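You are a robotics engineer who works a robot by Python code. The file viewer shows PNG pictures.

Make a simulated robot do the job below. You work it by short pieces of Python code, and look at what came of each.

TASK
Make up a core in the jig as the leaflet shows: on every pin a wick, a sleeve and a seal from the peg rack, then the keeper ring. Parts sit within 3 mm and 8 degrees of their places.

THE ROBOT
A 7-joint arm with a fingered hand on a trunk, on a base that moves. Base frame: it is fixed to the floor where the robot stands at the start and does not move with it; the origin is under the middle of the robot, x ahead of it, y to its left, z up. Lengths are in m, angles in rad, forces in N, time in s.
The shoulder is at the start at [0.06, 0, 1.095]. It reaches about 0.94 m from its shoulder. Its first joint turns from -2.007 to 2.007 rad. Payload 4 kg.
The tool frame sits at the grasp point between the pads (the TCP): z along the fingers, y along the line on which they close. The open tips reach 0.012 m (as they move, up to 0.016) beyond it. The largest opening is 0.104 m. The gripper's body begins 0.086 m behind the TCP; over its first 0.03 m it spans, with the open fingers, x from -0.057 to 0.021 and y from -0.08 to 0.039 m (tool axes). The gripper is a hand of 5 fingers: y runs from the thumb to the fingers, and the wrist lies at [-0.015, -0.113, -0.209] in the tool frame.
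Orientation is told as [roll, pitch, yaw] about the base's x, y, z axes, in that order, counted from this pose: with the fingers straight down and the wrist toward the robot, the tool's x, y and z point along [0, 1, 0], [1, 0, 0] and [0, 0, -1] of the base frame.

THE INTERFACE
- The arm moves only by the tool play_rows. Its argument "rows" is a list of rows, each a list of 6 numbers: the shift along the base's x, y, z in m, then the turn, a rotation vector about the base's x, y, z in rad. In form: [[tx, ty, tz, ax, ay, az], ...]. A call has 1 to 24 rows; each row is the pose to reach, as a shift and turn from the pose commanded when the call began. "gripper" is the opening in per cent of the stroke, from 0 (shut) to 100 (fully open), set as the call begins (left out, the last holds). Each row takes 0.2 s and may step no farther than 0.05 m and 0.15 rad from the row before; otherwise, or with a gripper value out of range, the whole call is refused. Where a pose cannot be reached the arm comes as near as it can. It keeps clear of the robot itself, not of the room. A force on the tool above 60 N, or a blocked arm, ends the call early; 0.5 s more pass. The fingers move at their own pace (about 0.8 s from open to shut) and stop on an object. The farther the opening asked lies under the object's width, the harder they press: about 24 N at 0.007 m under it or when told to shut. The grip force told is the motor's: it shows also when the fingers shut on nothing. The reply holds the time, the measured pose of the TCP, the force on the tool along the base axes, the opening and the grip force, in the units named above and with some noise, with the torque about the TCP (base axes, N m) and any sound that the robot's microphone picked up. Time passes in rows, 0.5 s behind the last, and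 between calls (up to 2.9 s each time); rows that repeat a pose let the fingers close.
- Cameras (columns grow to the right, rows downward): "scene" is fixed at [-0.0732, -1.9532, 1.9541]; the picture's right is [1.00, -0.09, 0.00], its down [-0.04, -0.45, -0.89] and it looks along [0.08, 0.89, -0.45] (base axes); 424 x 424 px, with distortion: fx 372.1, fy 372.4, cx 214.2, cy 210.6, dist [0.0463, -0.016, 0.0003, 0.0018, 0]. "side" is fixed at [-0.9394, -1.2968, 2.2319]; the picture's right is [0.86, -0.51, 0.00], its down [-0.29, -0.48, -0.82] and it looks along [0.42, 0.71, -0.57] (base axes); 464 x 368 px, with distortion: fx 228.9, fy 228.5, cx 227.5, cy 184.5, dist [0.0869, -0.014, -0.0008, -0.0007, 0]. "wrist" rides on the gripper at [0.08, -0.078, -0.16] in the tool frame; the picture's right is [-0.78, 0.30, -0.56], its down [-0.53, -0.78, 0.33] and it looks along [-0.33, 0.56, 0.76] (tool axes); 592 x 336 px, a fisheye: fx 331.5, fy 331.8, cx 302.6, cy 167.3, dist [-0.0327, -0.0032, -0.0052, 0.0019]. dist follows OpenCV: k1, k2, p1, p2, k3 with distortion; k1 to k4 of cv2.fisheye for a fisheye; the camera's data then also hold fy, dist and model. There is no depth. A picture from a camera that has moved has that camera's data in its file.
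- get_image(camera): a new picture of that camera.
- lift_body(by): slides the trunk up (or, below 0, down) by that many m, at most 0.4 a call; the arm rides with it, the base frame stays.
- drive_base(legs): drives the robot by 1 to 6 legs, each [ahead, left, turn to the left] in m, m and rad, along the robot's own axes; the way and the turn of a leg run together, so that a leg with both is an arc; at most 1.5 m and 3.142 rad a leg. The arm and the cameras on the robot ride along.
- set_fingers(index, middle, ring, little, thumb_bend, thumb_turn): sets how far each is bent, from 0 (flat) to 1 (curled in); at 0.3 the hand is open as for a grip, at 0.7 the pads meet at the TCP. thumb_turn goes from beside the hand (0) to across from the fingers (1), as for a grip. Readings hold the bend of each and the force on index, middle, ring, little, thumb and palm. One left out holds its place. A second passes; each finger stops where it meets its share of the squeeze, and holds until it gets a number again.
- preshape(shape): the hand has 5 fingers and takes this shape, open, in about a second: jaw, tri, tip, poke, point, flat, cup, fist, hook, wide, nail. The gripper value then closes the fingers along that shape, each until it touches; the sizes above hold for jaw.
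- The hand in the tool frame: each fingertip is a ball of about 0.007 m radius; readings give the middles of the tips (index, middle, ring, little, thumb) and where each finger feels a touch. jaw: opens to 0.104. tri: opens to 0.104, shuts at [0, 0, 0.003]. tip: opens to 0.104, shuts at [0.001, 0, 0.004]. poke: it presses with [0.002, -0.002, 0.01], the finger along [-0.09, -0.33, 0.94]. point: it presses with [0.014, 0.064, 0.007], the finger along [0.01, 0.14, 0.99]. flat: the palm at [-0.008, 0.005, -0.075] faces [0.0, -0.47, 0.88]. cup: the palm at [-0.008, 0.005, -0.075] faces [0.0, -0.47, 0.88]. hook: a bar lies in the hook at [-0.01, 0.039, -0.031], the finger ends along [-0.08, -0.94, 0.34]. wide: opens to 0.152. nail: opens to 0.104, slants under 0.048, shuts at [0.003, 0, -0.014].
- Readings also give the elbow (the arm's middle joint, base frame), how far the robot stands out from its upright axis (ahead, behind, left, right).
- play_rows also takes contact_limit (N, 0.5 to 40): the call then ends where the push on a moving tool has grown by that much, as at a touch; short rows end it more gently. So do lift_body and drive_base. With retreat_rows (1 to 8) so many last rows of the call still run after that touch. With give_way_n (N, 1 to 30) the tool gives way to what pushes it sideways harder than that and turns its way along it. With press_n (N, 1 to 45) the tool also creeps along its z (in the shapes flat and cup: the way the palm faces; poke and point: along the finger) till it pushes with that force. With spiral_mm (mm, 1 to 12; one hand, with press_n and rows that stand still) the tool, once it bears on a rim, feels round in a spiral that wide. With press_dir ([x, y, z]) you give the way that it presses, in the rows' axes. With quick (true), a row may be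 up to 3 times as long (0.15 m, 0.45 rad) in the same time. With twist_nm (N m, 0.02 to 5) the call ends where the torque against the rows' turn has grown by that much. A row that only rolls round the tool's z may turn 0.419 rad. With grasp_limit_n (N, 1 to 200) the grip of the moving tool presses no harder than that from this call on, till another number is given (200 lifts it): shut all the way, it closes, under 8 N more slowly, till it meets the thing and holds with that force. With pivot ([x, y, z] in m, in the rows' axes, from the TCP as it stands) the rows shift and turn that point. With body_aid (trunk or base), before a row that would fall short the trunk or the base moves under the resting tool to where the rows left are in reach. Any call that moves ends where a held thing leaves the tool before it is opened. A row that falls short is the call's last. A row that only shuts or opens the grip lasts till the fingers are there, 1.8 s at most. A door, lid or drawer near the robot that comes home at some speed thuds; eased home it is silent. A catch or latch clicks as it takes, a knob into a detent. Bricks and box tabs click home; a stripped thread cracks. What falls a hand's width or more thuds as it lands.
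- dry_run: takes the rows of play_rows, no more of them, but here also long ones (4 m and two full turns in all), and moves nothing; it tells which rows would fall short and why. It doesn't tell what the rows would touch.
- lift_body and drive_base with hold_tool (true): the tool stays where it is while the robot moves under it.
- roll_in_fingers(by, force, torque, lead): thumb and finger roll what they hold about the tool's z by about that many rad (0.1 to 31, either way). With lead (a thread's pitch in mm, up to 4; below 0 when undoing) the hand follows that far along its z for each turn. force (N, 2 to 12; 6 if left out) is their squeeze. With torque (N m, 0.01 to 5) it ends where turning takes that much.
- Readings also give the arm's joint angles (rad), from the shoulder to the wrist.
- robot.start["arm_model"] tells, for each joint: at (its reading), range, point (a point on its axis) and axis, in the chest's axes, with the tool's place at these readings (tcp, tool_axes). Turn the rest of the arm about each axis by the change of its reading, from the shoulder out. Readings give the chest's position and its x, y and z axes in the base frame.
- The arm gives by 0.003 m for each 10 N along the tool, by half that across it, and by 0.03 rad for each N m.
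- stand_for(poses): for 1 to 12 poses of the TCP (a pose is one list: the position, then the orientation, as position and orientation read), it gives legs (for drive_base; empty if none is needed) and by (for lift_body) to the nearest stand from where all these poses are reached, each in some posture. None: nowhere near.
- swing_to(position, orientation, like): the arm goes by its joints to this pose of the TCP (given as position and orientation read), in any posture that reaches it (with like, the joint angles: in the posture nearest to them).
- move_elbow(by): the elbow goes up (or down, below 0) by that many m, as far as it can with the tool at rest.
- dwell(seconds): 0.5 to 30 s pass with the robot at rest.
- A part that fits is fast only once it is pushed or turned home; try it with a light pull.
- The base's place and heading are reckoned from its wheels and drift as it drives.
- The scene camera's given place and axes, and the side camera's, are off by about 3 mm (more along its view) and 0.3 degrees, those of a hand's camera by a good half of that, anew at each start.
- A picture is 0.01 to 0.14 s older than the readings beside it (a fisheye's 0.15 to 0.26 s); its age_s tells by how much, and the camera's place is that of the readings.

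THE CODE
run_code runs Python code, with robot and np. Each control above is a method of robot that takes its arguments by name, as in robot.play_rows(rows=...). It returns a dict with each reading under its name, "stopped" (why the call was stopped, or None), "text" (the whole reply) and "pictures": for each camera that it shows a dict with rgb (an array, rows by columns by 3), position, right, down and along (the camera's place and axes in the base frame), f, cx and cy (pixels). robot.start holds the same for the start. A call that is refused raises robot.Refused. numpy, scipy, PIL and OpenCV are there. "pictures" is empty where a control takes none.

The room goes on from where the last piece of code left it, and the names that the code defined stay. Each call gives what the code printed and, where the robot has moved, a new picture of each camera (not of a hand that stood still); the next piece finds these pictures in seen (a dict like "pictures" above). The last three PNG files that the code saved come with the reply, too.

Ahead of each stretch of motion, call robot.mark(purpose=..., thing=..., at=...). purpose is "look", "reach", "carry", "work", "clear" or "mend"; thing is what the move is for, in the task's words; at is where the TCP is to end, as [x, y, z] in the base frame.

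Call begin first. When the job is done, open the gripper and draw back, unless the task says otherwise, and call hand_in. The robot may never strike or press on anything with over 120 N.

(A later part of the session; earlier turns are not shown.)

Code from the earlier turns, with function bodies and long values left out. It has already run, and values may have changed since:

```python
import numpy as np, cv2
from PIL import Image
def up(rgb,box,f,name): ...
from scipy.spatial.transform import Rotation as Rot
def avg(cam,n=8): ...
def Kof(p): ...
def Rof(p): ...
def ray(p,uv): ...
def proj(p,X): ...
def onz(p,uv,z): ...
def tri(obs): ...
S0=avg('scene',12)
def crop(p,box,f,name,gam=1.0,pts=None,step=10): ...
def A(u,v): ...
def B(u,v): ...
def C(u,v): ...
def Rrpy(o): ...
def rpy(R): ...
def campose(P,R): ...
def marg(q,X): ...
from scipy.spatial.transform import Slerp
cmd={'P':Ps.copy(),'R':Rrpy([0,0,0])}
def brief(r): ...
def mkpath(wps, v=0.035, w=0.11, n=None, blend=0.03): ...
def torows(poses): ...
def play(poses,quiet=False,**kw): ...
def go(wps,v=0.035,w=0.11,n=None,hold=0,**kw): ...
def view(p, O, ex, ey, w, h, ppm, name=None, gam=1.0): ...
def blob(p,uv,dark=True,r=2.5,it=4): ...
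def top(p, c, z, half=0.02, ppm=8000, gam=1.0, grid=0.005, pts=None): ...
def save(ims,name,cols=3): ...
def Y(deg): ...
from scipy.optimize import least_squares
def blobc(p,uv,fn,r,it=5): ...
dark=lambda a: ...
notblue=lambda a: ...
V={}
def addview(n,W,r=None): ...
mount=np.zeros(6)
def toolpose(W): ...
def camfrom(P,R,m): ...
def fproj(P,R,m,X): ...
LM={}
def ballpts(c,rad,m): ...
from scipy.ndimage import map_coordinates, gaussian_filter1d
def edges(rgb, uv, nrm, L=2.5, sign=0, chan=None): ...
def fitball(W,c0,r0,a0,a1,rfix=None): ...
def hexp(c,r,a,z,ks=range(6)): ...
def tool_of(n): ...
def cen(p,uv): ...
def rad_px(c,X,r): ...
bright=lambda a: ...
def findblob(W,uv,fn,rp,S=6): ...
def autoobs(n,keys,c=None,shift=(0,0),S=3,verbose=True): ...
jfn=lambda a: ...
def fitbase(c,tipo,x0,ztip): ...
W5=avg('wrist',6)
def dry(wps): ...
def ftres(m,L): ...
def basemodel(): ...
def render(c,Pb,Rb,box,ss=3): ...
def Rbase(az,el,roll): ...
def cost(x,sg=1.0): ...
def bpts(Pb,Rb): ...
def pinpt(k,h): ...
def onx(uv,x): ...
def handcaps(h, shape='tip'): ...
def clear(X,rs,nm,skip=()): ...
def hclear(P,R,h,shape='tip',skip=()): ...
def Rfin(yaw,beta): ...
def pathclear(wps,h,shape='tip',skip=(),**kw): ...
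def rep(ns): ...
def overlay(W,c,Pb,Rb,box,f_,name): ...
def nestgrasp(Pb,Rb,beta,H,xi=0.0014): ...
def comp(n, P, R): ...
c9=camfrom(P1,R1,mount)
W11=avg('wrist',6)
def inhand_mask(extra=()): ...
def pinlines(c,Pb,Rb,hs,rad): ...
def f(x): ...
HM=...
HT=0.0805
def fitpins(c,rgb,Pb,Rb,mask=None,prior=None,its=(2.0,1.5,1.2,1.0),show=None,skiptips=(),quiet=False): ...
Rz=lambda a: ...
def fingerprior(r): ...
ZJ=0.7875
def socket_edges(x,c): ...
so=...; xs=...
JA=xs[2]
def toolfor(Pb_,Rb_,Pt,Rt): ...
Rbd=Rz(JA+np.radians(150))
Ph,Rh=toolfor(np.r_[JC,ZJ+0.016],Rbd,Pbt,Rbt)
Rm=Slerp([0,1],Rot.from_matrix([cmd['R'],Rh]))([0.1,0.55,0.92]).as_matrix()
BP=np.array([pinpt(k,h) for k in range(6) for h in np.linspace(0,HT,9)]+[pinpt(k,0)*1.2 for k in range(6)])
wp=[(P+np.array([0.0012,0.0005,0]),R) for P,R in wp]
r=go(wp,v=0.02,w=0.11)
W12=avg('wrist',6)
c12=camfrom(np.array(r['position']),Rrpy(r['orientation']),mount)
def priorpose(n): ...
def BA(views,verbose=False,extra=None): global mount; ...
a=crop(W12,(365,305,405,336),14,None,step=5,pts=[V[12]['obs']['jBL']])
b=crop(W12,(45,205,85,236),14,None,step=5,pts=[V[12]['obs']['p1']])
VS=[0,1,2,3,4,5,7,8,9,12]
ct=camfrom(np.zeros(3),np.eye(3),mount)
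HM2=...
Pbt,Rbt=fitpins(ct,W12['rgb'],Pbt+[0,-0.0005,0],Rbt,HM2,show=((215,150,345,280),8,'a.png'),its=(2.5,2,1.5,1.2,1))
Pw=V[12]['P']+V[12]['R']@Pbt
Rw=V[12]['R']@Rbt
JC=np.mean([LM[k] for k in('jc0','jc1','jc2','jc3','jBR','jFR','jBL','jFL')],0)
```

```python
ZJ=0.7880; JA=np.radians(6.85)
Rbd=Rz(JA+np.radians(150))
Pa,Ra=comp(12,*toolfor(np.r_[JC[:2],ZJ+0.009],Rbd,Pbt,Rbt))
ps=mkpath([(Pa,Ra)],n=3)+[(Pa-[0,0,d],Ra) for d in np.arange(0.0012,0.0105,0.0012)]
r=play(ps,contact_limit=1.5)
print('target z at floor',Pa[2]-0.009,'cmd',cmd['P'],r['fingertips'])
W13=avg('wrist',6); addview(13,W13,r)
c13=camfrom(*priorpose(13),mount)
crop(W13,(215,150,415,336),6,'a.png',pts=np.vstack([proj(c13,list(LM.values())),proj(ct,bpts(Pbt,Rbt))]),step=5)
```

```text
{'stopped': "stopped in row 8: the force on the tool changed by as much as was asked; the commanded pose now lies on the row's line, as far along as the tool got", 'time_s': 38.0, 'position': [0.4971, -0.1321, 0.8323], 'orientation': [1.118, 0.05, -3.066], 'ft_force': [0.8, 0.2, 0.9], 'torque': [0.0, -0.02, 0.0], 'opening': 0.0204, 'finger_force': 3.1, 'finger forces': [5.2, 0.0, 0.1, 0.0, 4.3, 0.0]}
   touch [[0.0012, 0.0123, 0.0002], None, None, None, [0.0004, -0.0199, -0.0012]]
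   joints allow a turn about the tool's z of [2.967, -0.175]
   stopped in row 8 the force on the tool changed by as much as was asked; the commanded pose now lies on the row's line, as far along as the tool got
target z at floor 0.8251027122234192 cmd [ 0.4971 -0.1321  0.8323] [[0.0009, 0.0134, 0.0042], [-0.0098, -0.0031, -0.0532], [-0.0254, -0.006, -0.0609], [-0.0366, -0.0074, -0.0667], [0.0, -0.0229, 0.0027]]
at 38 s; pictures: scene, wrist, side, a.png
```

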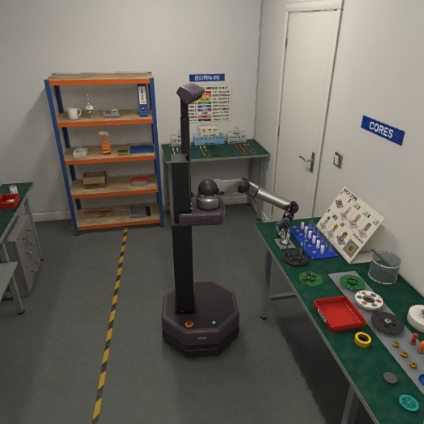

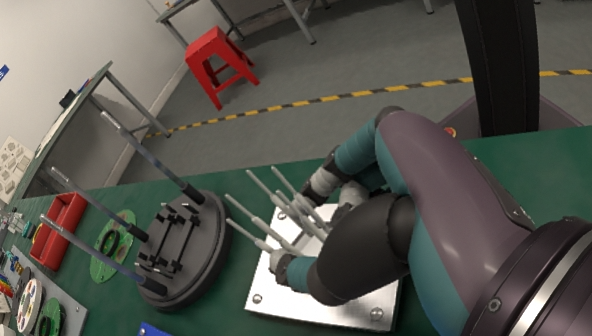

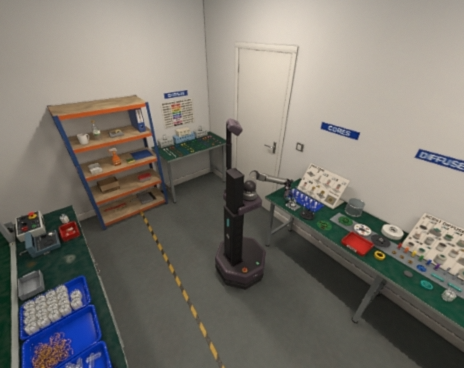

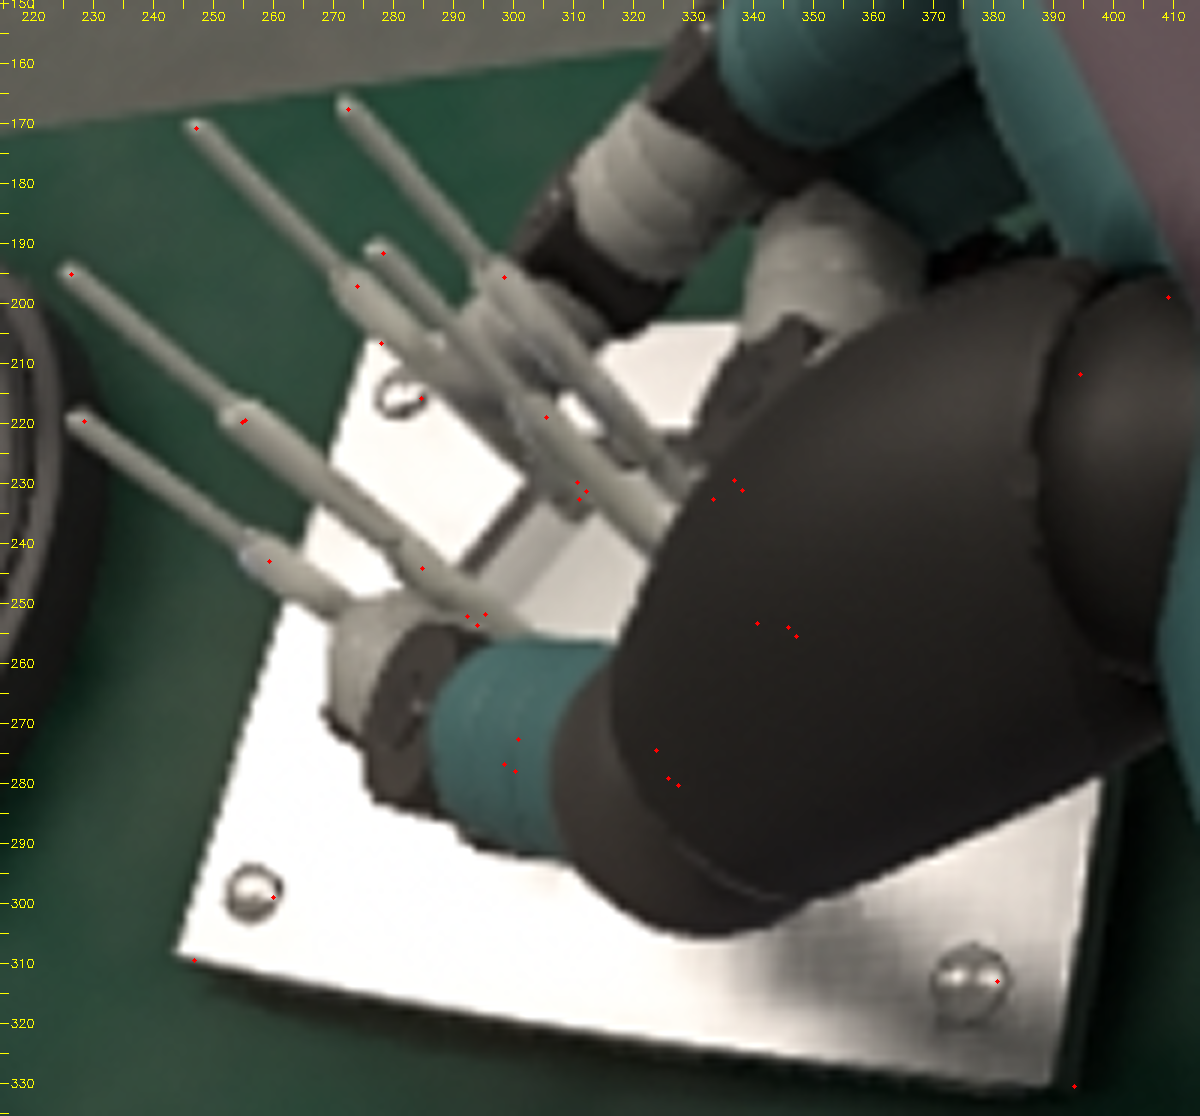

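```python
def locate(n,obs=None,P0=None,sig=0.25,verbose=True,extra=None,sp=0.001,sr=0.003):
    ob=obs or V[n]['obs']; ks=[k for k in ob if k in LM]; X=np.array([LM[k] for k in ks]); U=np.array([ob[k] for k in ks])
    Pp,Rp=P0 or priorpose(n)
    def f(d):
        P=Pp+d[:3];R=Rot.from_rotvec(d[3:]).as_matrix()@Rp
        return np.r_[((fproj(P,R,mount,X)-U)/sig).ravel() if len(ks) else [],d[:3]/sp,d[3:]/sr,extra(P,R) if extra else []]
    so=least_squares(f,np.zeros(6),x_scale=1e-3,loss='soft_l1',f_scale=2); d=so.x
    V[n]['P']=Pp+d[:3]; V[n]['R']=Rot.from_rotvec(d[3:]).as_matrix()@Rp; V[n]['c']=dict(camfrom(V[n]['P'],V[n]['R'],mount),rgb=V[n]['W']['rgb'])
    if verbose: print('loc',n,np.round(d*1e3,1),dict(zip(ks,np.round(so.fun[:2*len(ks)].reshape(-1,2)*sig,1).tolist())),'sd',np.round(np.sqrt(np.diag(np.linalg.inv(so.jac.T@so.jac)))*1e3,2))
V[13]['obs'].update(jBR=np.array([256.6,298.2]),jBL=np.array([376.1,313.3]),jc1=np.array([243.6,308.3]),jFR=np.array([281.2,215.2]),jc0=np.array([389.6,330.3]))
locate(13); print(V[13]['P'])
HM2=inhand_mask([[(265,250),(283,240),(300,250),(320,250),(328,222),(360,200),(360,300),(265,300)],[(286,203),(296,188),(320,195),(318,214),(300,222),(284,218)],[(262,245),(274,203),(335,200),(320,256)]])
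Pbt,Rbt=fitpins(ct,W13['rgb'],Pbt,Rbt,HM2,its=(2,1.5,1.2,1))
Pw=V[13]['P']+V[13]['R']@Pbt; Rw=V[13]['R']@Rbt
print('base-JC',(Pw-JC)*1e3,'axis',Rw[:,2],'yaw',np.degrees(np.arctan2(Rw[1,0],Rw[0,0])))
# plate geometry from the upright view 5 and the lying views
c5=V[5]['c']; P5=np.r_[np.mean([LM['u1'],LM['u4']],0)[:2],0.777]; print(P5,LM['u1'][2])
def ring(Pb,Rb_,ap,h): 
    v=np.array([[np.cos(k*np.pi/3),np.sin(k*np.pi/3),0] for k in range(7)])*ap/np.cos(np.pi/6)+[0,0,h]
    return np.vstack([np.linspace(v[i],v[i+1],8) for i in range(6)])@Rb_.T+Pb
def draw(im,box,f_,uv,col):
    for u,v in uv: cv2.circle(im,(int(round((u-box[0]+.5)*f_-.5)),int(round((v-box[1]+.5)*f_-.5))),1,col,-1)
box=(226,200,296,270); im=crop(W5,box,14,None,step=5)
draw(im,box,14,proj(c5,ring(P5,Rz(-0.0166),0.0187,0.0005)),(255,0,0)); draw(im,box,14,proj(c5,ring(P5,Rz(-0.0166),0.0187,0.009)),(0,0,255))
Image.fromarray(im).save('a.png')
box=(278,208,348,300); im=crop(W13,box,12,None,step=5); c13=V[13]['c']
draw(im,box,12,proj(ct,ring(Pbt,Rbt,0.0187,0.0005)),(255,0,0)); draw(im,box,12,proj(ct,ring(Pbt,Rbt,0.0187,0.009)),(0,0,255)); draw(im,box,12,proj(c13,ring(np.r_[JC[:2],ZJ],Rbd,0.026,0.006)),(0,255,0)); draw(im,box,12,proj(c13,ring(np.r_[JC[:2],ZJ],Rbd,0.026,0.0)),(255,255,0))
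Image.fromarray(im).save('b.png')
```

```text
loc 13 [-0.5  2.2 -1.2  2.6 -1.3  1.8] {'jBR': [0.0, -0.0], 'jBL': [0.3, -0.4], 'jc1': [-0.2, 0.4], 'jFR': [0.3, 0.0], 'jc0': [-0.3, 0.1]} sd [0.16 0.22 0.44 3.19 2.67 1.47]
[ 0.4966 -0.1305  0.832 ]
n 93 tips [-0.   0.   0.1 -0.1  0. ] rms px 0.26 radii [1.7  2.29 1.06] sd [0.1  0.22 0.33 2.64 2.81 2.47]
base-JC [-0.4475  1.2021  4.6917] axis [ 0.0023 -0.0173  0.9998] yaw 156.44845225360518
[ 0.6162 -0.3622  0.777 ] 0.8571128998615214
at 38 s; pictures: a.png, b.png
```

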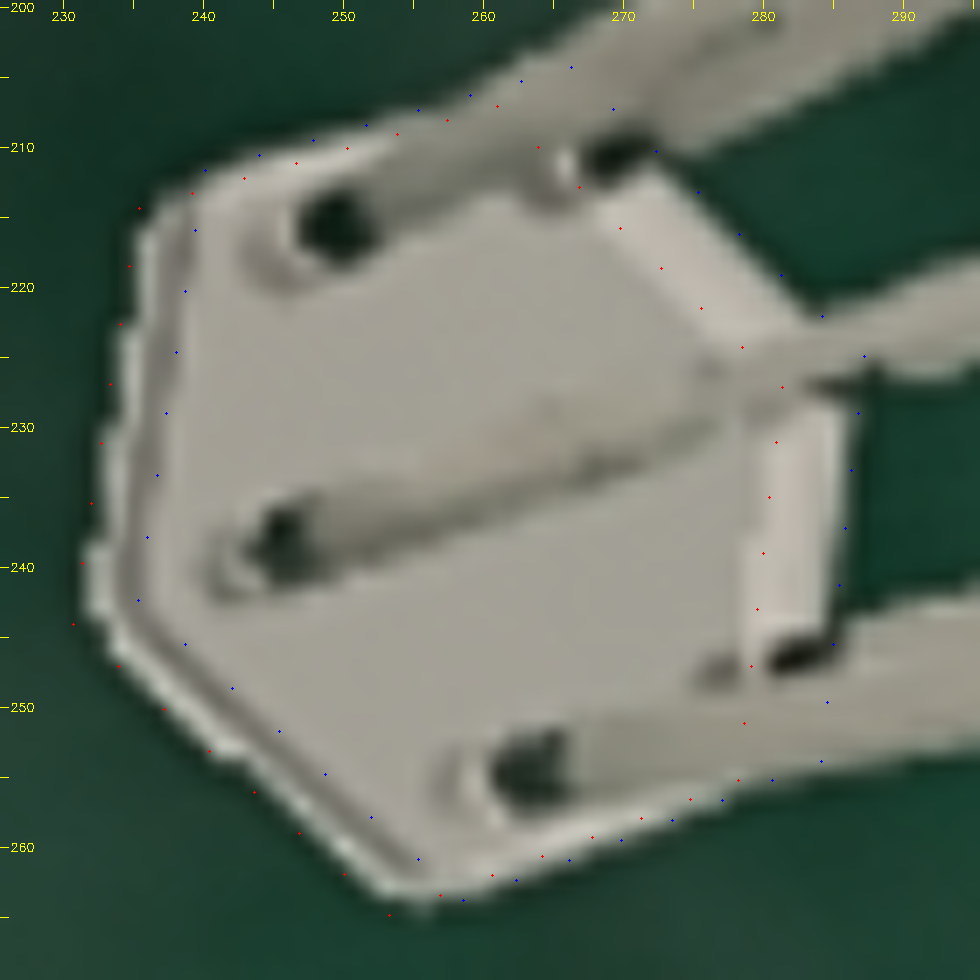

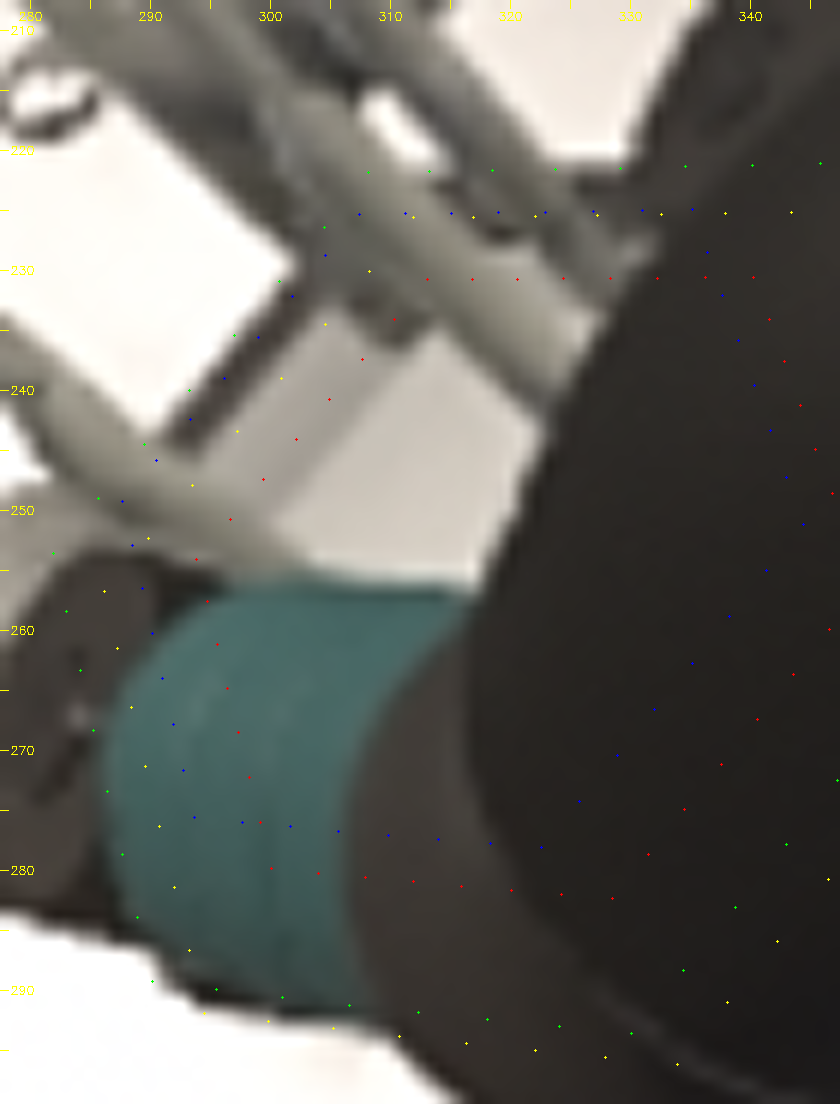

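```python
P0=cmd['P'].copy(); R0_=cmd['R']
d=np.array([-0.0001,-0.0020,0])
ps=[(P0+[0,0,0.0012]+0.3*d,R0_),(P0+[0,0,0.0012]+d,R0_)]+[(P0+d-[0,0,z],R0_) for z in np.arange(0,0.0085,0.0012)]
r=play(ps,contact_limit=1.5)
W14=avg('wrist',6); addview(14,W14,r)
print(priorpose(14)[0])
a=crop(W13,(235,195,400,336),5,None,step=5);b=crop(W14,(235,195,400,336),5,None,step=5)
Image.fromarray(np.hstack([a,b])).save('a.png')
```

```text
{'stopped': "stopped in row 6: the force on the tool changed by as much as was asked; the commanded pose now lies on the row's line, as far along as the tool got", 'time_s': 39.6, 'position': [0.4974, -0.133, 0.8322], 'orientation': [1.118, 0.05, -3.068], 'ft_force': [-0.4, -0.1, 0.5], 'torque': [-0.02, -0.01, 0.03], 'opening': 0.0204, 'finger_force': 3.2, 'finger forces': [5.6, 0.0, 0.0, 0.0, 4.4, 0.0]}
   touch [[0.0007, 0.0125, 0.0009], None, None, None, [0.0002, -0.019, -0.0011]]
   joints allow a turn about the tool's z of [2.967, -0.175]
   stopped in row 6 the force on the tool changed by as much as was asked; the commanded pose now lies on the row's line, as far along as the tool got
[ 0.4973 -0.1339  0.8329]
at 40 s; pictures: scene, wrist, side, a.png
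```

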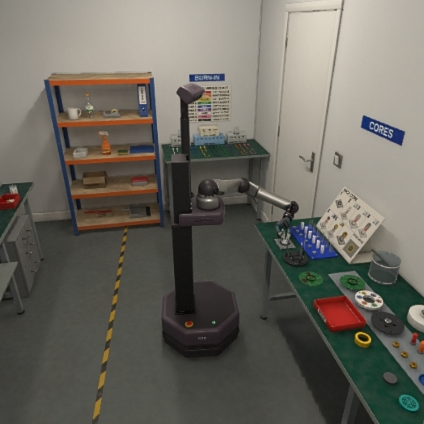

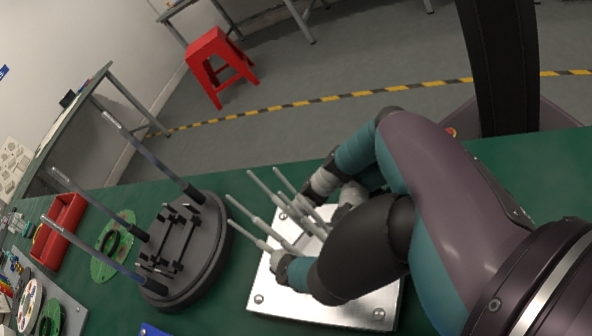

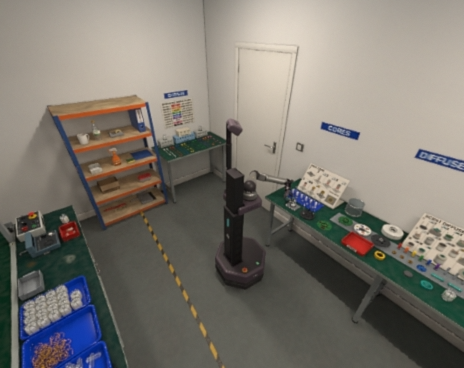

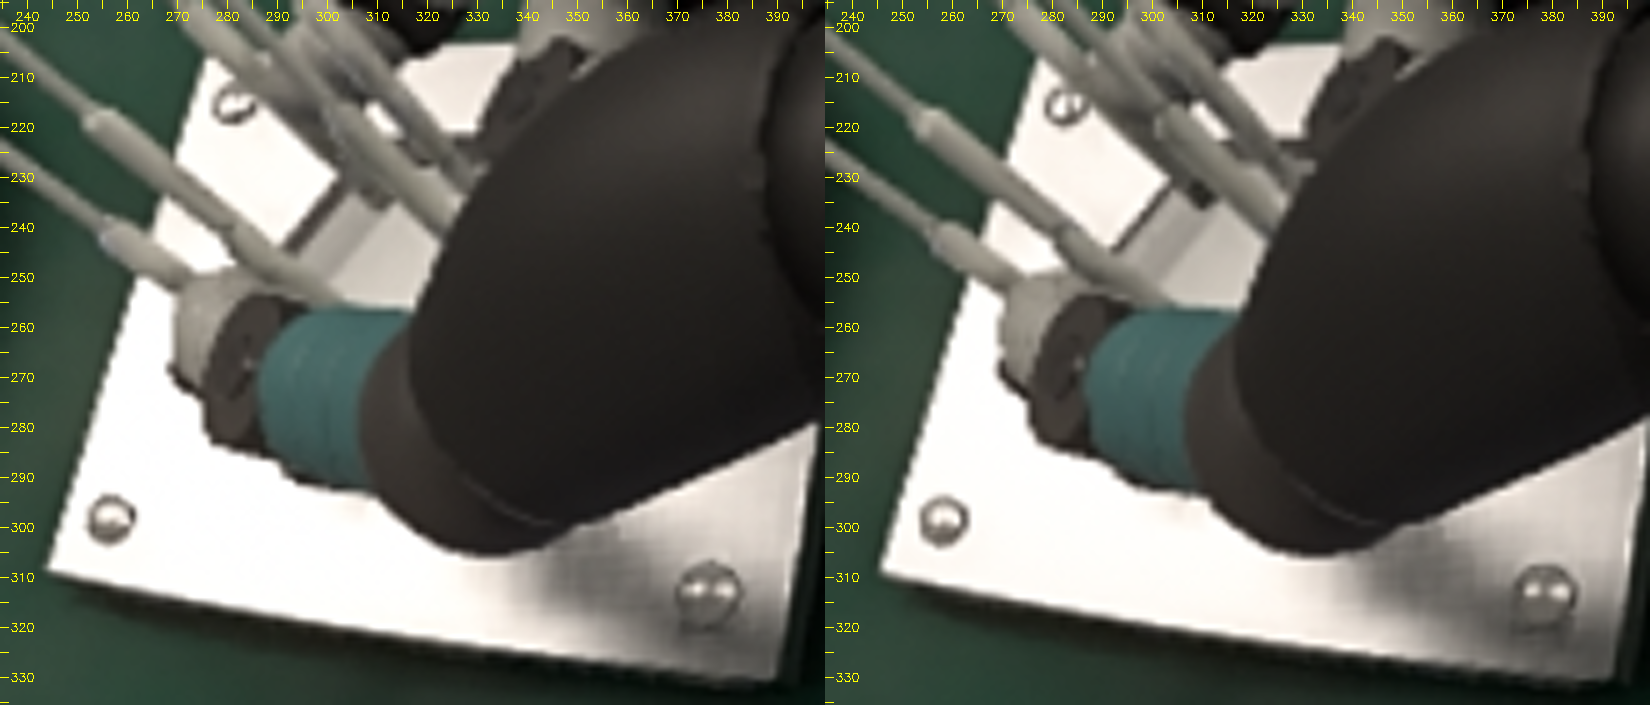

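```python
def track(Wa,Wb,uv,rad=7):
    # subpixel shift of a patch
    a=Wa['rgb'].astype(np.float32).mean(2); b=Wb['rgb'].astype(np.float32).mean(2)
    ys,xs_=np.mgrid[-rad:rad+1,-rad:rad+1]; T=map_coordinates(a,[uv[1]+ys,uv[0]+xs_],order=3,mode='nearest'); T=(T-T.mean())/T.std()
    def f(d):
        I=map_coordinates(b,[uv[1]+d[1]+ys,uv[0]+d[0]+xs_],order=3,mode='nearest'); return ((I-I.mean())/I.std()-T).ravel()
    return np.array(uv)+least_squares(f,[1.0,0.3],diff_step=1e-3).x
for k in('jBR','jBL','jc1','jc0'): V[14]['obs'][k]=track(W13,W14,V[13]['obs'][k],6); print(k,V[14]['obs'][k]-V[13]['obs'][k])
V[14]['obs']['jFR']=track(W13,W14,V[13]['obs']['jFR']+[-1,1.5],3)-[-1,1.5]
locate(14,P0=(V[13]['P']+[0,-0.001,0],V[13]['R']),sr=0.001); print((V[14]['P']-V[13]['P'])*1e3)
def hexedge(c,Pb,Rb_,ap,h,k,ts):
    a_=np.pi/6+k*np.pi/3; n_=Rb_@np.array([np.cos(a_),np.sin(a_),0]); t=Rb_@np.array([-np.sin(a_),np.cos(a_),0])
    X=Pb+Rb_[:,2]*h+n_*ap+np.outer(ts,t); uv=proj(c,X); d=proj(c,X+1e-4*t)-uv; nn=np.c_[-d[:,1],d[:,0]]; nn/=np.linalg.norm(nn,axis=1)[:,None]
    s_=((proj(c,X+1e-4*n_)-uv)*nn).sum(1); nn*=np.sign(s_)[:,None]; return uv,nn,np.abs(s_)*10   # px per mm
# plate from views 2,4,5: far rim edges and near bottom edges
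Pt0=np.r_[np.mean([(LM['t0']+LM['t3'])/2],0)[:2],0.777]
E=[]
for n,Pb_,a_ in((5,P5,-0.0166),(4,P5,-0.0166),(2,Pt0,-0.0767)):
    c=V[n]['c']
    for k in range(6):
        nrm=np.array([np.cos(a_+np.pi/6+k*np.pi/3),np.sin(a_+np.pi/6+k*np.pi/3),0]); far=(c['position']-Pb_-0.018*nrm)@nrm<0
        uv,nn,sc_=hexedge(c,Pb_,Rz(a_),0.0183,0.0085 if far else 0.0,k,np.linspace(-.004,.004,5)); e,st=edges(c['rgb'],uv,nn,2.0,-1,chan=lambda a:a[...,0])
        if np.median(st)>30: E.append((c,Pb_,a_,k,far,e,nn,st>30)); print(n,k,far,np.round(np.median(((e-uv)*nn).sum(1)/sc_),2),end='; ')
def f(x): return np.concatenate([((hexedge(c,Pb_,Rz(a_),x[0],x[1] if far else x[2],k,np.linspace(-.004,.004,5))[0]-e)*nn).sum(1)[ok] for c,Pb_,a_,k,far,e,nn,ok in E])
so=least_squares(f,[0.0183,0.0085,0],x_scale=1e-3,loss='soft_l1',f_scale=.3); print('\nplate',so.x,np.std(so.fun)); AP,HR,HB=so.x
for n,W in((13,W13),(14,W14)):
    c=V[n]['c']; out=[]
    for k,ts in((1,np.linspace(-.004,.004,7)),(0,np.linspace(-.002,.0,3))):
        uv,nn,sc_=hexedge(c,np.r_[JC[:2],ZJ],Rbd,0.026,0.006,k,ts+(0.002 if k==1 else 0)); e,st=edges(W['rgb'],uv,nn,2.0,1); o1=((e-uv)*nn).sum(1)/sc_
        uv,nn,sc_=hexedge(c,np.r_[JC[:2],ZJ+0.006],Rbd,AP,HR-HB,k,ts+(0 if k==1 else 0.005)); e,st2=edges(W['rgb'],uv-1.5*nn,nn,2.0,-1); o2=((e-uv)*nn).sum(1)/sc_
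        print(n,k,'socket edge',np.round(o1,1),np.round(st),'rim',np.round(o2,1),np.round(st2))
crop(W14,(280,212,340,262),20,'a.png',step=2)
```

```text
jBR [1.5558 0.3215]
jBL [2.0044 0.281 ]
jc1 [1.5532 0.4395]
jc0 [ 2.1123 -0.0269]
loc 14 [ 0.2 -0.1  0.4  0.1 -0.2 -0.2] {'jBR': [0.0, -0.0], 'jBL': [0.3, -0.6], 'jc1': [-0.2, 0.3], 'jc0': [-0.4, 0.3], 'jFR': [0.4, -0.1]} sd [0.12 0.22 0.34 1.   0.99 0.87]
[ 0.1858 -1.1029  0.4235]
5 0 True 0.1; 5 1 True 0.35; 5 2 False -0.28; 5 3 False -0.38; 5 4 True 0.43; 5 5 True 0.0; 4 1 False 0.56; 4 2 False 0.36; 4 3 False 0.47; 4 5 True 0.0; 2 0 True 1.25; 2 1 False 0.58; 2 2 False 0.36; 2 3 False 0.81; 2 4 True 0.0; 2 5 True -0.13; 
plate [0.0189 0.0073 0.0015] 0.3536139380490147
13 1 socket edge [-0.4 -0.4 -0.2 -0.4  0.  -0.2  0.1] [86. 94. 97. 82. 75. 79. 28.] rim [-1.7 -1.5 -1.8 -1.7 -1.8 -1.7 -1.5] [47. 45. 41. 42. 48. 47. 43.]
13 0 socket edge [0.5 0.5 0.5] [79. 77. 80.] rim [-0.1  0.4  0.4] [24.  0.  0.]
14 1 socket edge [-0.2 -0.1 -0.2  0.1 -0.1 -0.2  0.2] [94. 95. 75. 79. 71. 85. 54.] rim [-0.1  0.  -0.1 -0.1  0.  -0.2  0.1] [37. 42. 42. 45. 42. 38. 44.]
14 0 socket edge [-0.4 -0.4 -0.3] [32. 69. 78.] rim [0.  0.2 0.4] [25. 29.  0.]
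at 40 s; pictures: a.png
```

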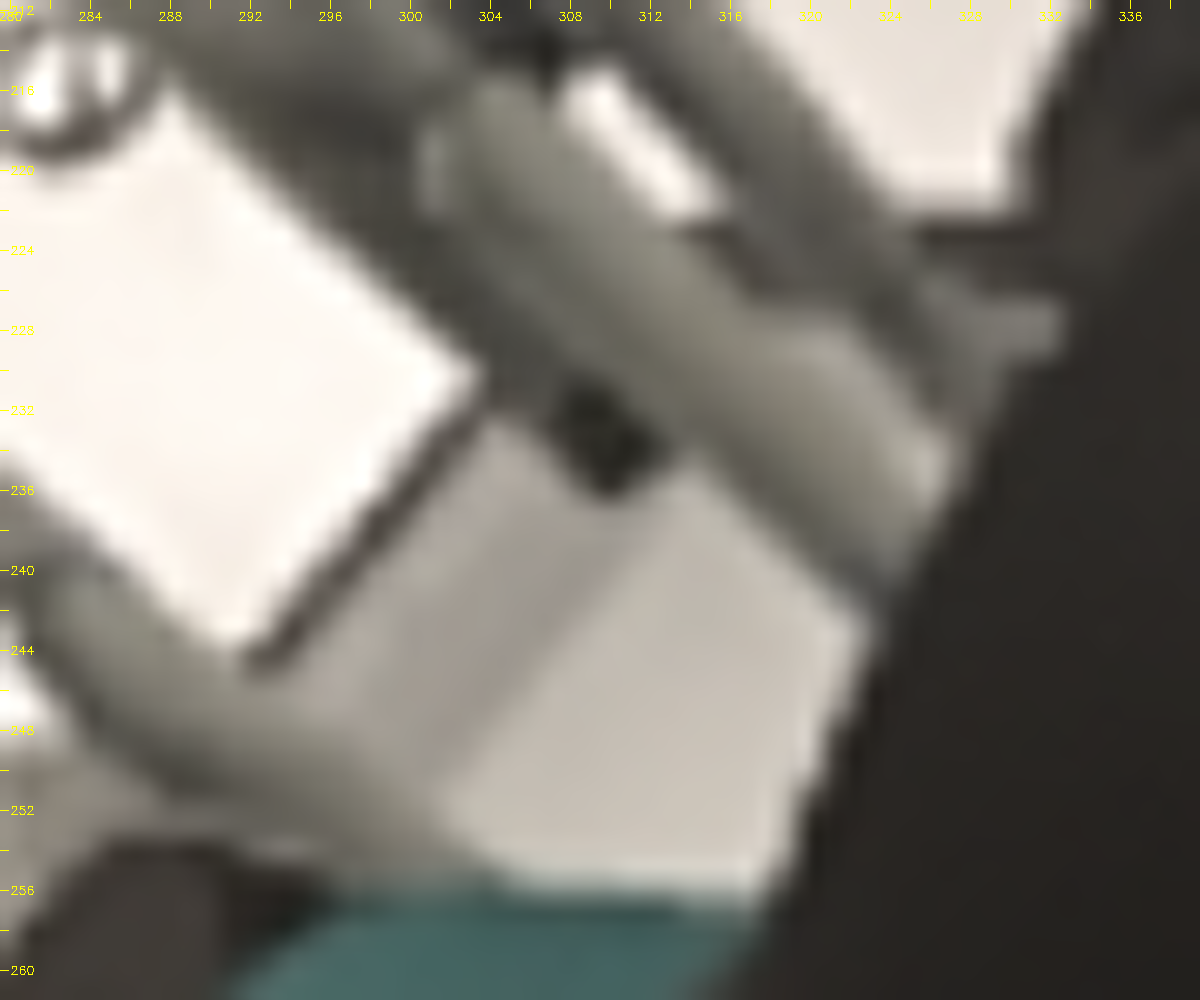

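```python
P0=cmd['P'].copy(); R0_=cmd['R']
d=np.array([-0.0003,-0.0011,0])
ps=[(P0+[0,0,0.0008]+d,R0_)]*2+[(P0+d-[0,0,z],R0_) for z in np.arange(0.0004,0.0095,0.0012)]
r=play(ps,contact_limit=3)
W15=avg('wrist',6); addview(15,W15,r)
print(priorpose(15)[0],r['fingertips'])
a=crop(W14,(215,155,400,336),4.4,None,step=5);b=crop(W15,(215,155,400,336),4.4,None,step=5)
Image.fromarray(np.hstack([a,b])).save('a.png')
```

```text
{'stopped': "stopped in row 6: the force on the tool changed by as much as was asked; the commanded pose now lies on the row's line, as far along as the tool got", 'time_s': 41.3, 'position': [0.4965, -0.1341, 0.8331], 'orientation': [1.118, 0.05, -3.066], 'ft_force': [-0.4, 1.1, 1.8], 'torque': [-0.02, 0.01, 0.03], 'opening': 0.0206, 'finger_force': 3.7, 'finger forces': [5.7, 0.0, 0.0, 0.0, 4.8, 0.0]}
   touch [[0.0005, 0.0111, 0.0008], None, None, None, [0.0015, -0.02, 0.0004]]
   joints allow a turn about the tool's z of [2.793, -0.175]
   stopped in row 6 the force on the tool changed by as much as was asked; the commanded pose now lies on the row's line, as far along as the tool got
[ 0.4962 -0.135   0.8338] [[0.0009, 0.0134, 0.0042], [-0.0098, -0.0031, -0.0532], [-0.0254, -0.006, -0.0609], [-0.0366, -0.0074, -0.0667], [0.0, -0.0229, 0.0027]]
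at 41 s; pictures: scene, wrist, side, a.png
```

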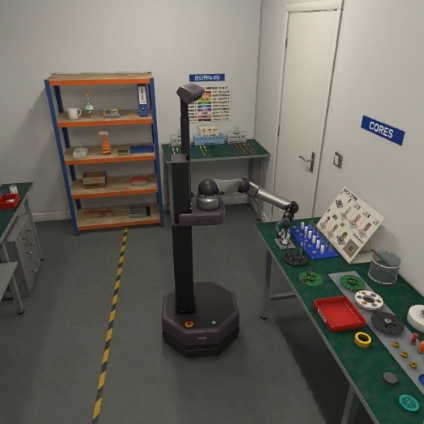

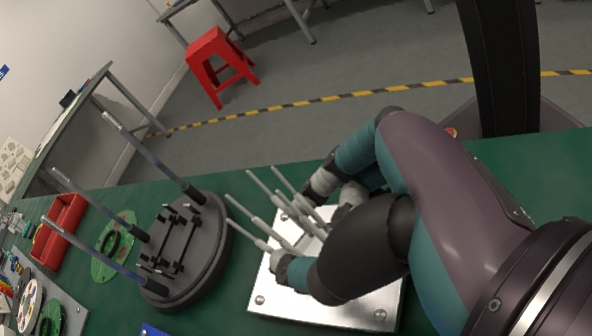

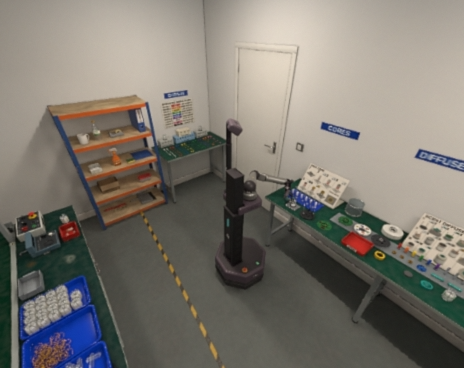

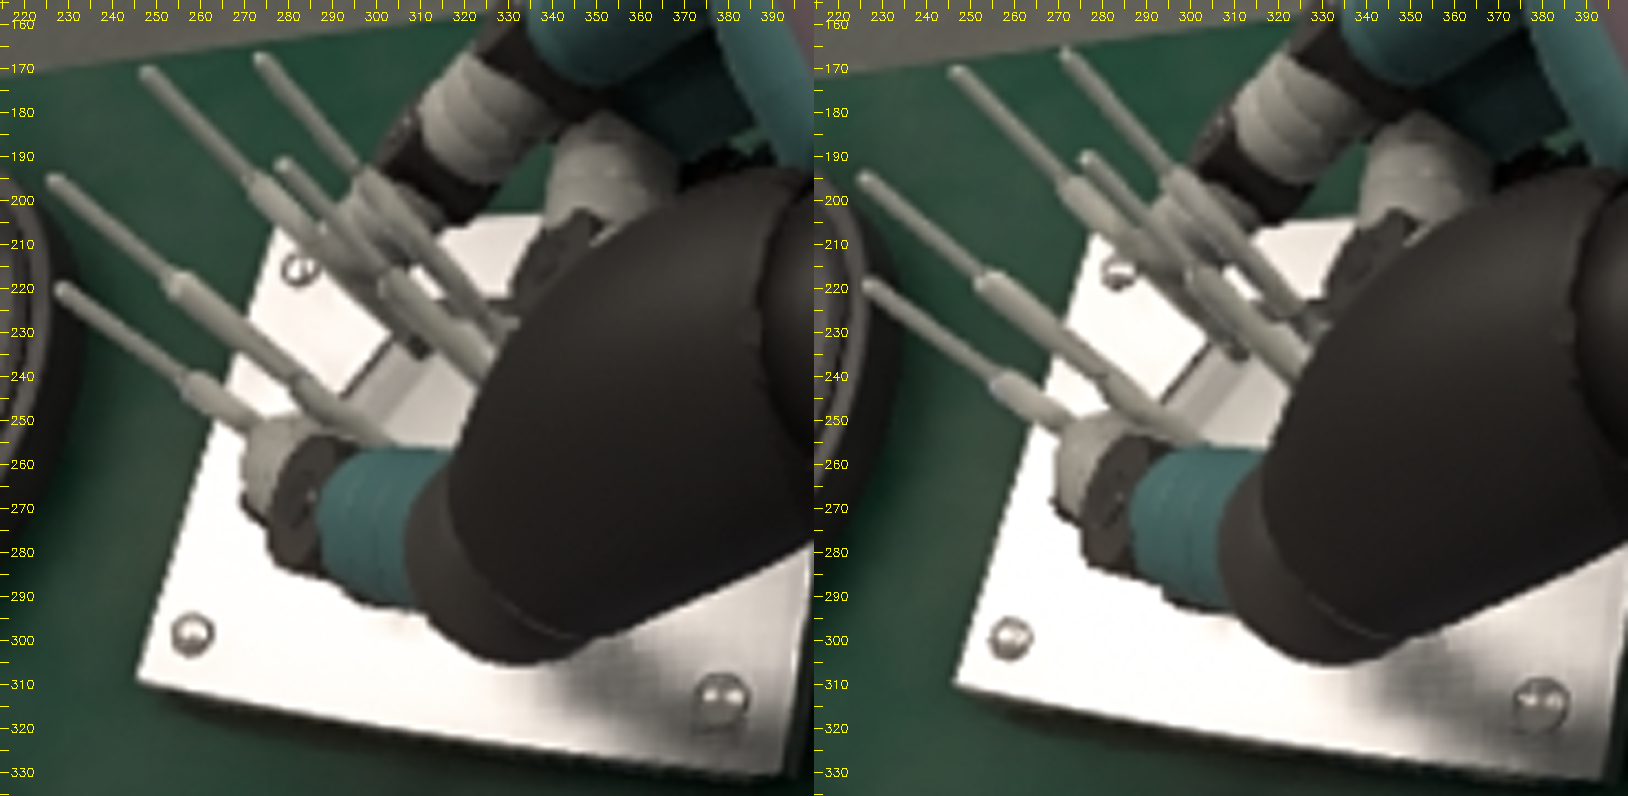

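```python
for k in('jBR','jBL','jc1','jc0'): V[15]['obs'][k]=track(W14,W15,V[14]['obs'][k],6)
V[15]['obs']['jFR']=track(W14,W15,V[14]['obs']['jFR']+[-1,1.5],3)-[-1,1.5]
locate(15,P0=(V[14]['P']+[0,-0.001,0],V[14]['R']),sr=0.001); print((V[15]['P']-V[14]['P'])*1e3)
IH={}
for n,W in((12,W12),(13,W13),(14,W14),(15,W15)):
    p,R_=fitpins(ct,W['rgb'],Pbt,Rbt,HM2,its=(2.5,2,1.5,1.2,1),prior=lambda P_,R_:[((P_+R_[:,2]*0.04-(Pbt+Rbt[:,2]*0.04))@np.array([-.4,.39,.83]))/1e-4]); IH[n]=(p,R_)
    Pw=V[n]['P']+V[n]['R']@p; Rw=V[n]['R']@R_
    print(n,'base-JC',np.round((Pw-JC)*1e3,2),'axis',Rw[:,2],'yaw',round(np.degrees(np.arctan2(Rw[1,0],Rw[0,0])),2),'in hand tilt',np.round(V[13]['R']@Rot.from_matrix(R_@IH[12][1].T).as_rotvec()*1e3))
    if n>12:
      c=V[n]['c']
      for k,ts in((1,np.linspace(-.004,.004,7)),(0,np.linspace(-.002,.0,3))):
        uv,nn,sc_=hexedge(c,np.r_[JC[:2],ZJ],Rbd,0.026,0.006,k,ts+(0.002 if k==1 else 0)); e,st=edges(W['rgb'],uv,nn,2.0,1); o1=((e-uv)*nn).sum(1)/sc_
        uv,nn,sc_=hexedge(c,np.r_[JC[:2],ZJ+0.006],Rbd,AP,HR-HB,k,ts+(0 if k==1 else 0.005)); e,st2=edges(W['rgb'],uv-1.0*nn,nn,2.0,-1); o2=((e-uv)*nn).sum(1)/sc_
        print('   ',k,'socket edge',np.round(np.median(o1),2),'rim',np.round(o2,1),np.round(st2))
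save([crop(W,(280,212,340,262),12,None,step=2) for W in(W12,W13,W14,W15)],'a.png',2)
S15=avg('scene',16)
save([crop(S,(270,222,302,254),24,None,step=2) for S in(S0,S15)],'b.png',2)
```

```text
loc 15 [-0.4 -0.1  0.2  0.1 -0.1  0.2] {'jBR': [0.1, -0.1], 'jBL': [0.6, -0.6], 'jc1': [-0.3, 0.2], 'jc0': [-0.5, 0.2], 'jFR': [0.1, 0.1]} sd [0.12 0.24 0.36 0.99 0.98 0.86]
[-0.4289 -1.0932  0.2099]
n 90 tips [-0.   0.   0.  -0.2  0.1] rms px 0.27 radii [1.7  2.21 1.07] sd [0.1  0.18 0.16 2.82 2.44 2.49]
12 base-JC [-0.9   1.9  17.63] axis [ 0.0437 -0.0134  0.999 ] yaw 156.97 in hand tilt [0. 0. 0.]
n 93 tips [-0.1  0.   0.1 -0.1  0.1] rms px 0.26 radii [1.69 2.29 1.07] sd [0.1  0.17 0.16 2.65 2.51 2.4 ]
13 base-JC [-0.45  1.24  4.69] axis [ 0.0023 -0.018   0.9998] yaw 156.46 in hand tilt [ 9. -3. -5.]
    1 socket edge -0.24 rim [-1.7 -1.5 -1.8 -1.7 -1.8 -1.7 -1.5] [47. 45. 41. 42. 48. 47. 43.]
    0 socket edge 0.5 rim [-0.1  0.8  0.8] [24.  0.  0.]
n 91 tips [ 0.  -0.   0.1 -0.1  0. ] rms px 0.24 radii [1.72 2.36 1.09] sd [0.1  0.17 0.15 2.71 2.42 2.38]
14 base-JC [-0.51 -0.71  5.07] axis [0.0093 0.0038 0.9999] yaw 156.34 in hand tilt [-13.   4.  -7.]
    1 socket edge -0.12 rim [-0.1  0.  -0.1 -0.1  0.  -0.2  0. ] [37. 42. 42. 45. 42. 38. 44.]
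    0 socket edge -0.4 rim [0.  0.2 0.8] [25. 29.  0.]
n 92 tips [-0.  -0.   0.1 -0.1  0. ] rms px 0.25 radii [1.7  2.24 1.09] sd [0.09 0.16 0.15 2.49 2.36 2.31]
15 base-JC [-0.23 -0.43  5.25] axis [-0.0055 -0.0299  0.9995] yaw 156.35 in hand tilt [ 21. -11.  -7.]
    1 socket edge -0.24 rim [ 0.   0.1  0.  -0.1  0.   0.   0.1] [50. 54. 41. 38. 39. 49. 50.]
    0 socket edge 0.3 rim [-0.2 -0.2  0.5] [51. 43. 27.]
at 41 s; pictures: a.png, b.png
```

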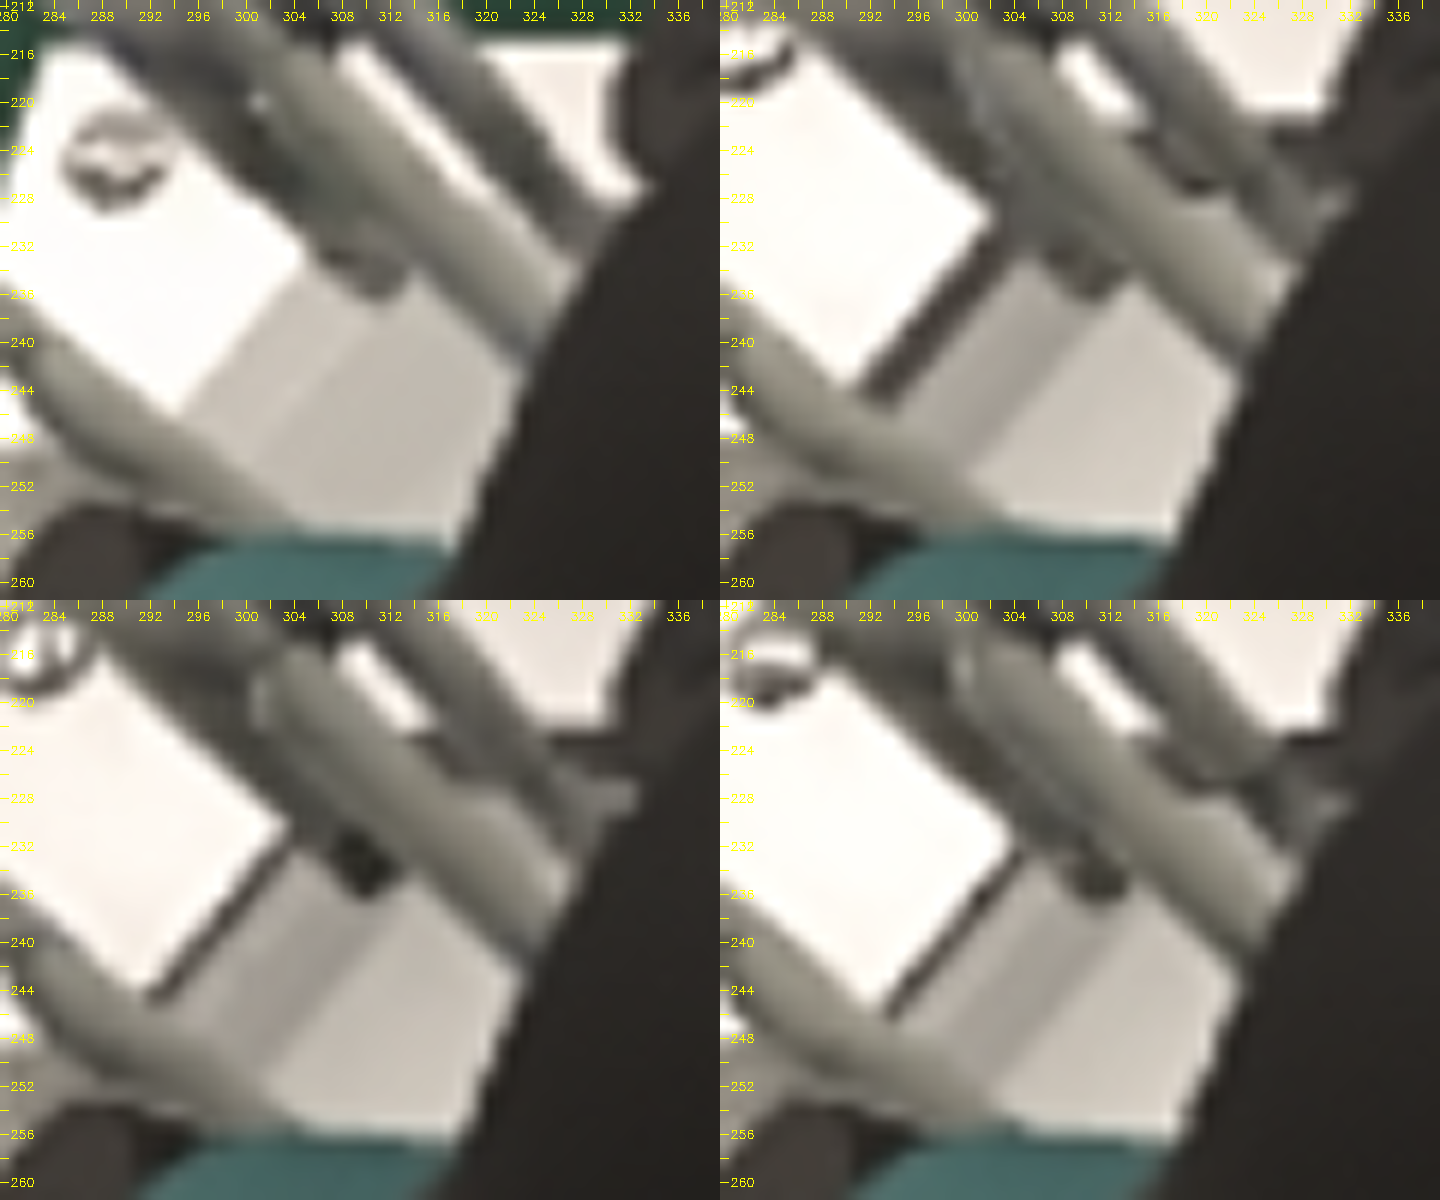

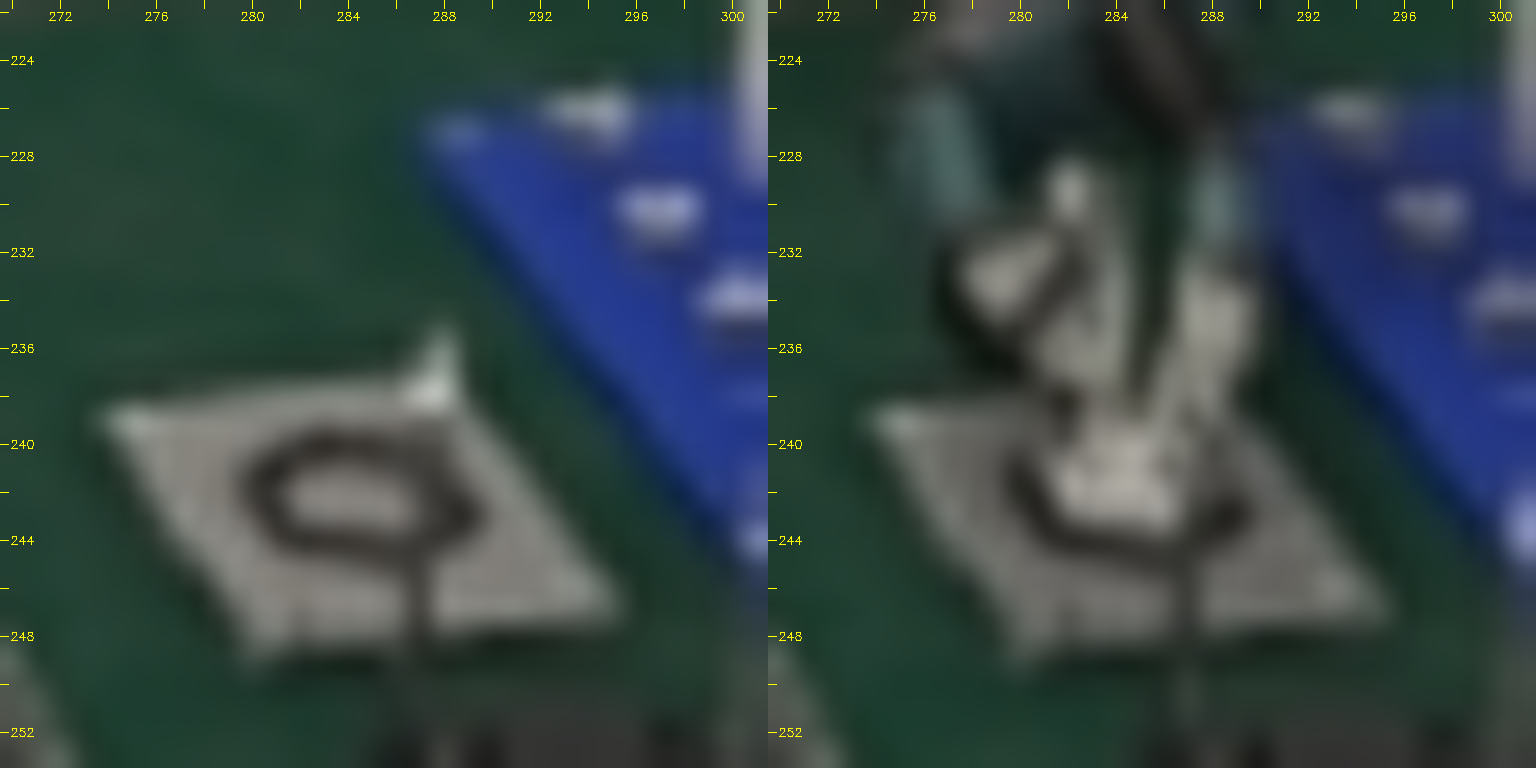

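```python
P0=cmd['P'].copy(); R0_=cmd['R']
d=np.array([0.0005,0.0017,0])
robot.mark(purpose='work',thing='pin base',at=[0.497,-0.132,0.827])
ps=[(P0+d*min(1,i/3),R0_) for i in range(1,10)]
r=play(ps,press_n=3,press_dir=[0,0,-1])
W16=avg('wrist',6); addview(16,W16,r)
print(priorpose(16)[0],r['fingertips'])
a=crop(W15,(215,155,400,336),4.4,None,step=5);b=crop(W16,(215,155,400,336),4.4,None,step=5)
Image.fromarray(np.hstack([a,b])).save('a.png')
```

```text
{'stopped': None, 'time_s': 43.4, 'position': [0.4979, -0.1325, 0.8299], 'orientation': [1.118, 0.05, -3.066], 'ft_force': [-0.6, 1.4, 2.0], 'torque': [-0.02, -0.04, 0.06], 'opening': 0.0204, 'finger_force': 3.1, 'finger forces': [6.0, 0.0, 0.0, 0.0, 4.7, 0.1]}
   mean force [-0.21, 0.49, 0.64]
   touch [[0.0012, 0.0126, 0.0017], None, None, None, [0.0004, -0.02, 0.0002]]
   joints allow a turn about the tool's z of [2.793, -0.175]
[ 0.4974 -0.1335  0.8303] [[0.0009, 0.0134, 0.0042], [-0.0098, -0.0031, -0.0532], [-0.0254, -0.006, -0.0609], [-0.0366, -0.0074, -0.0667], [0.0, -0.0229, 0.0027]]
at 43 s; pictures: scene, wrist, side, a.png
```

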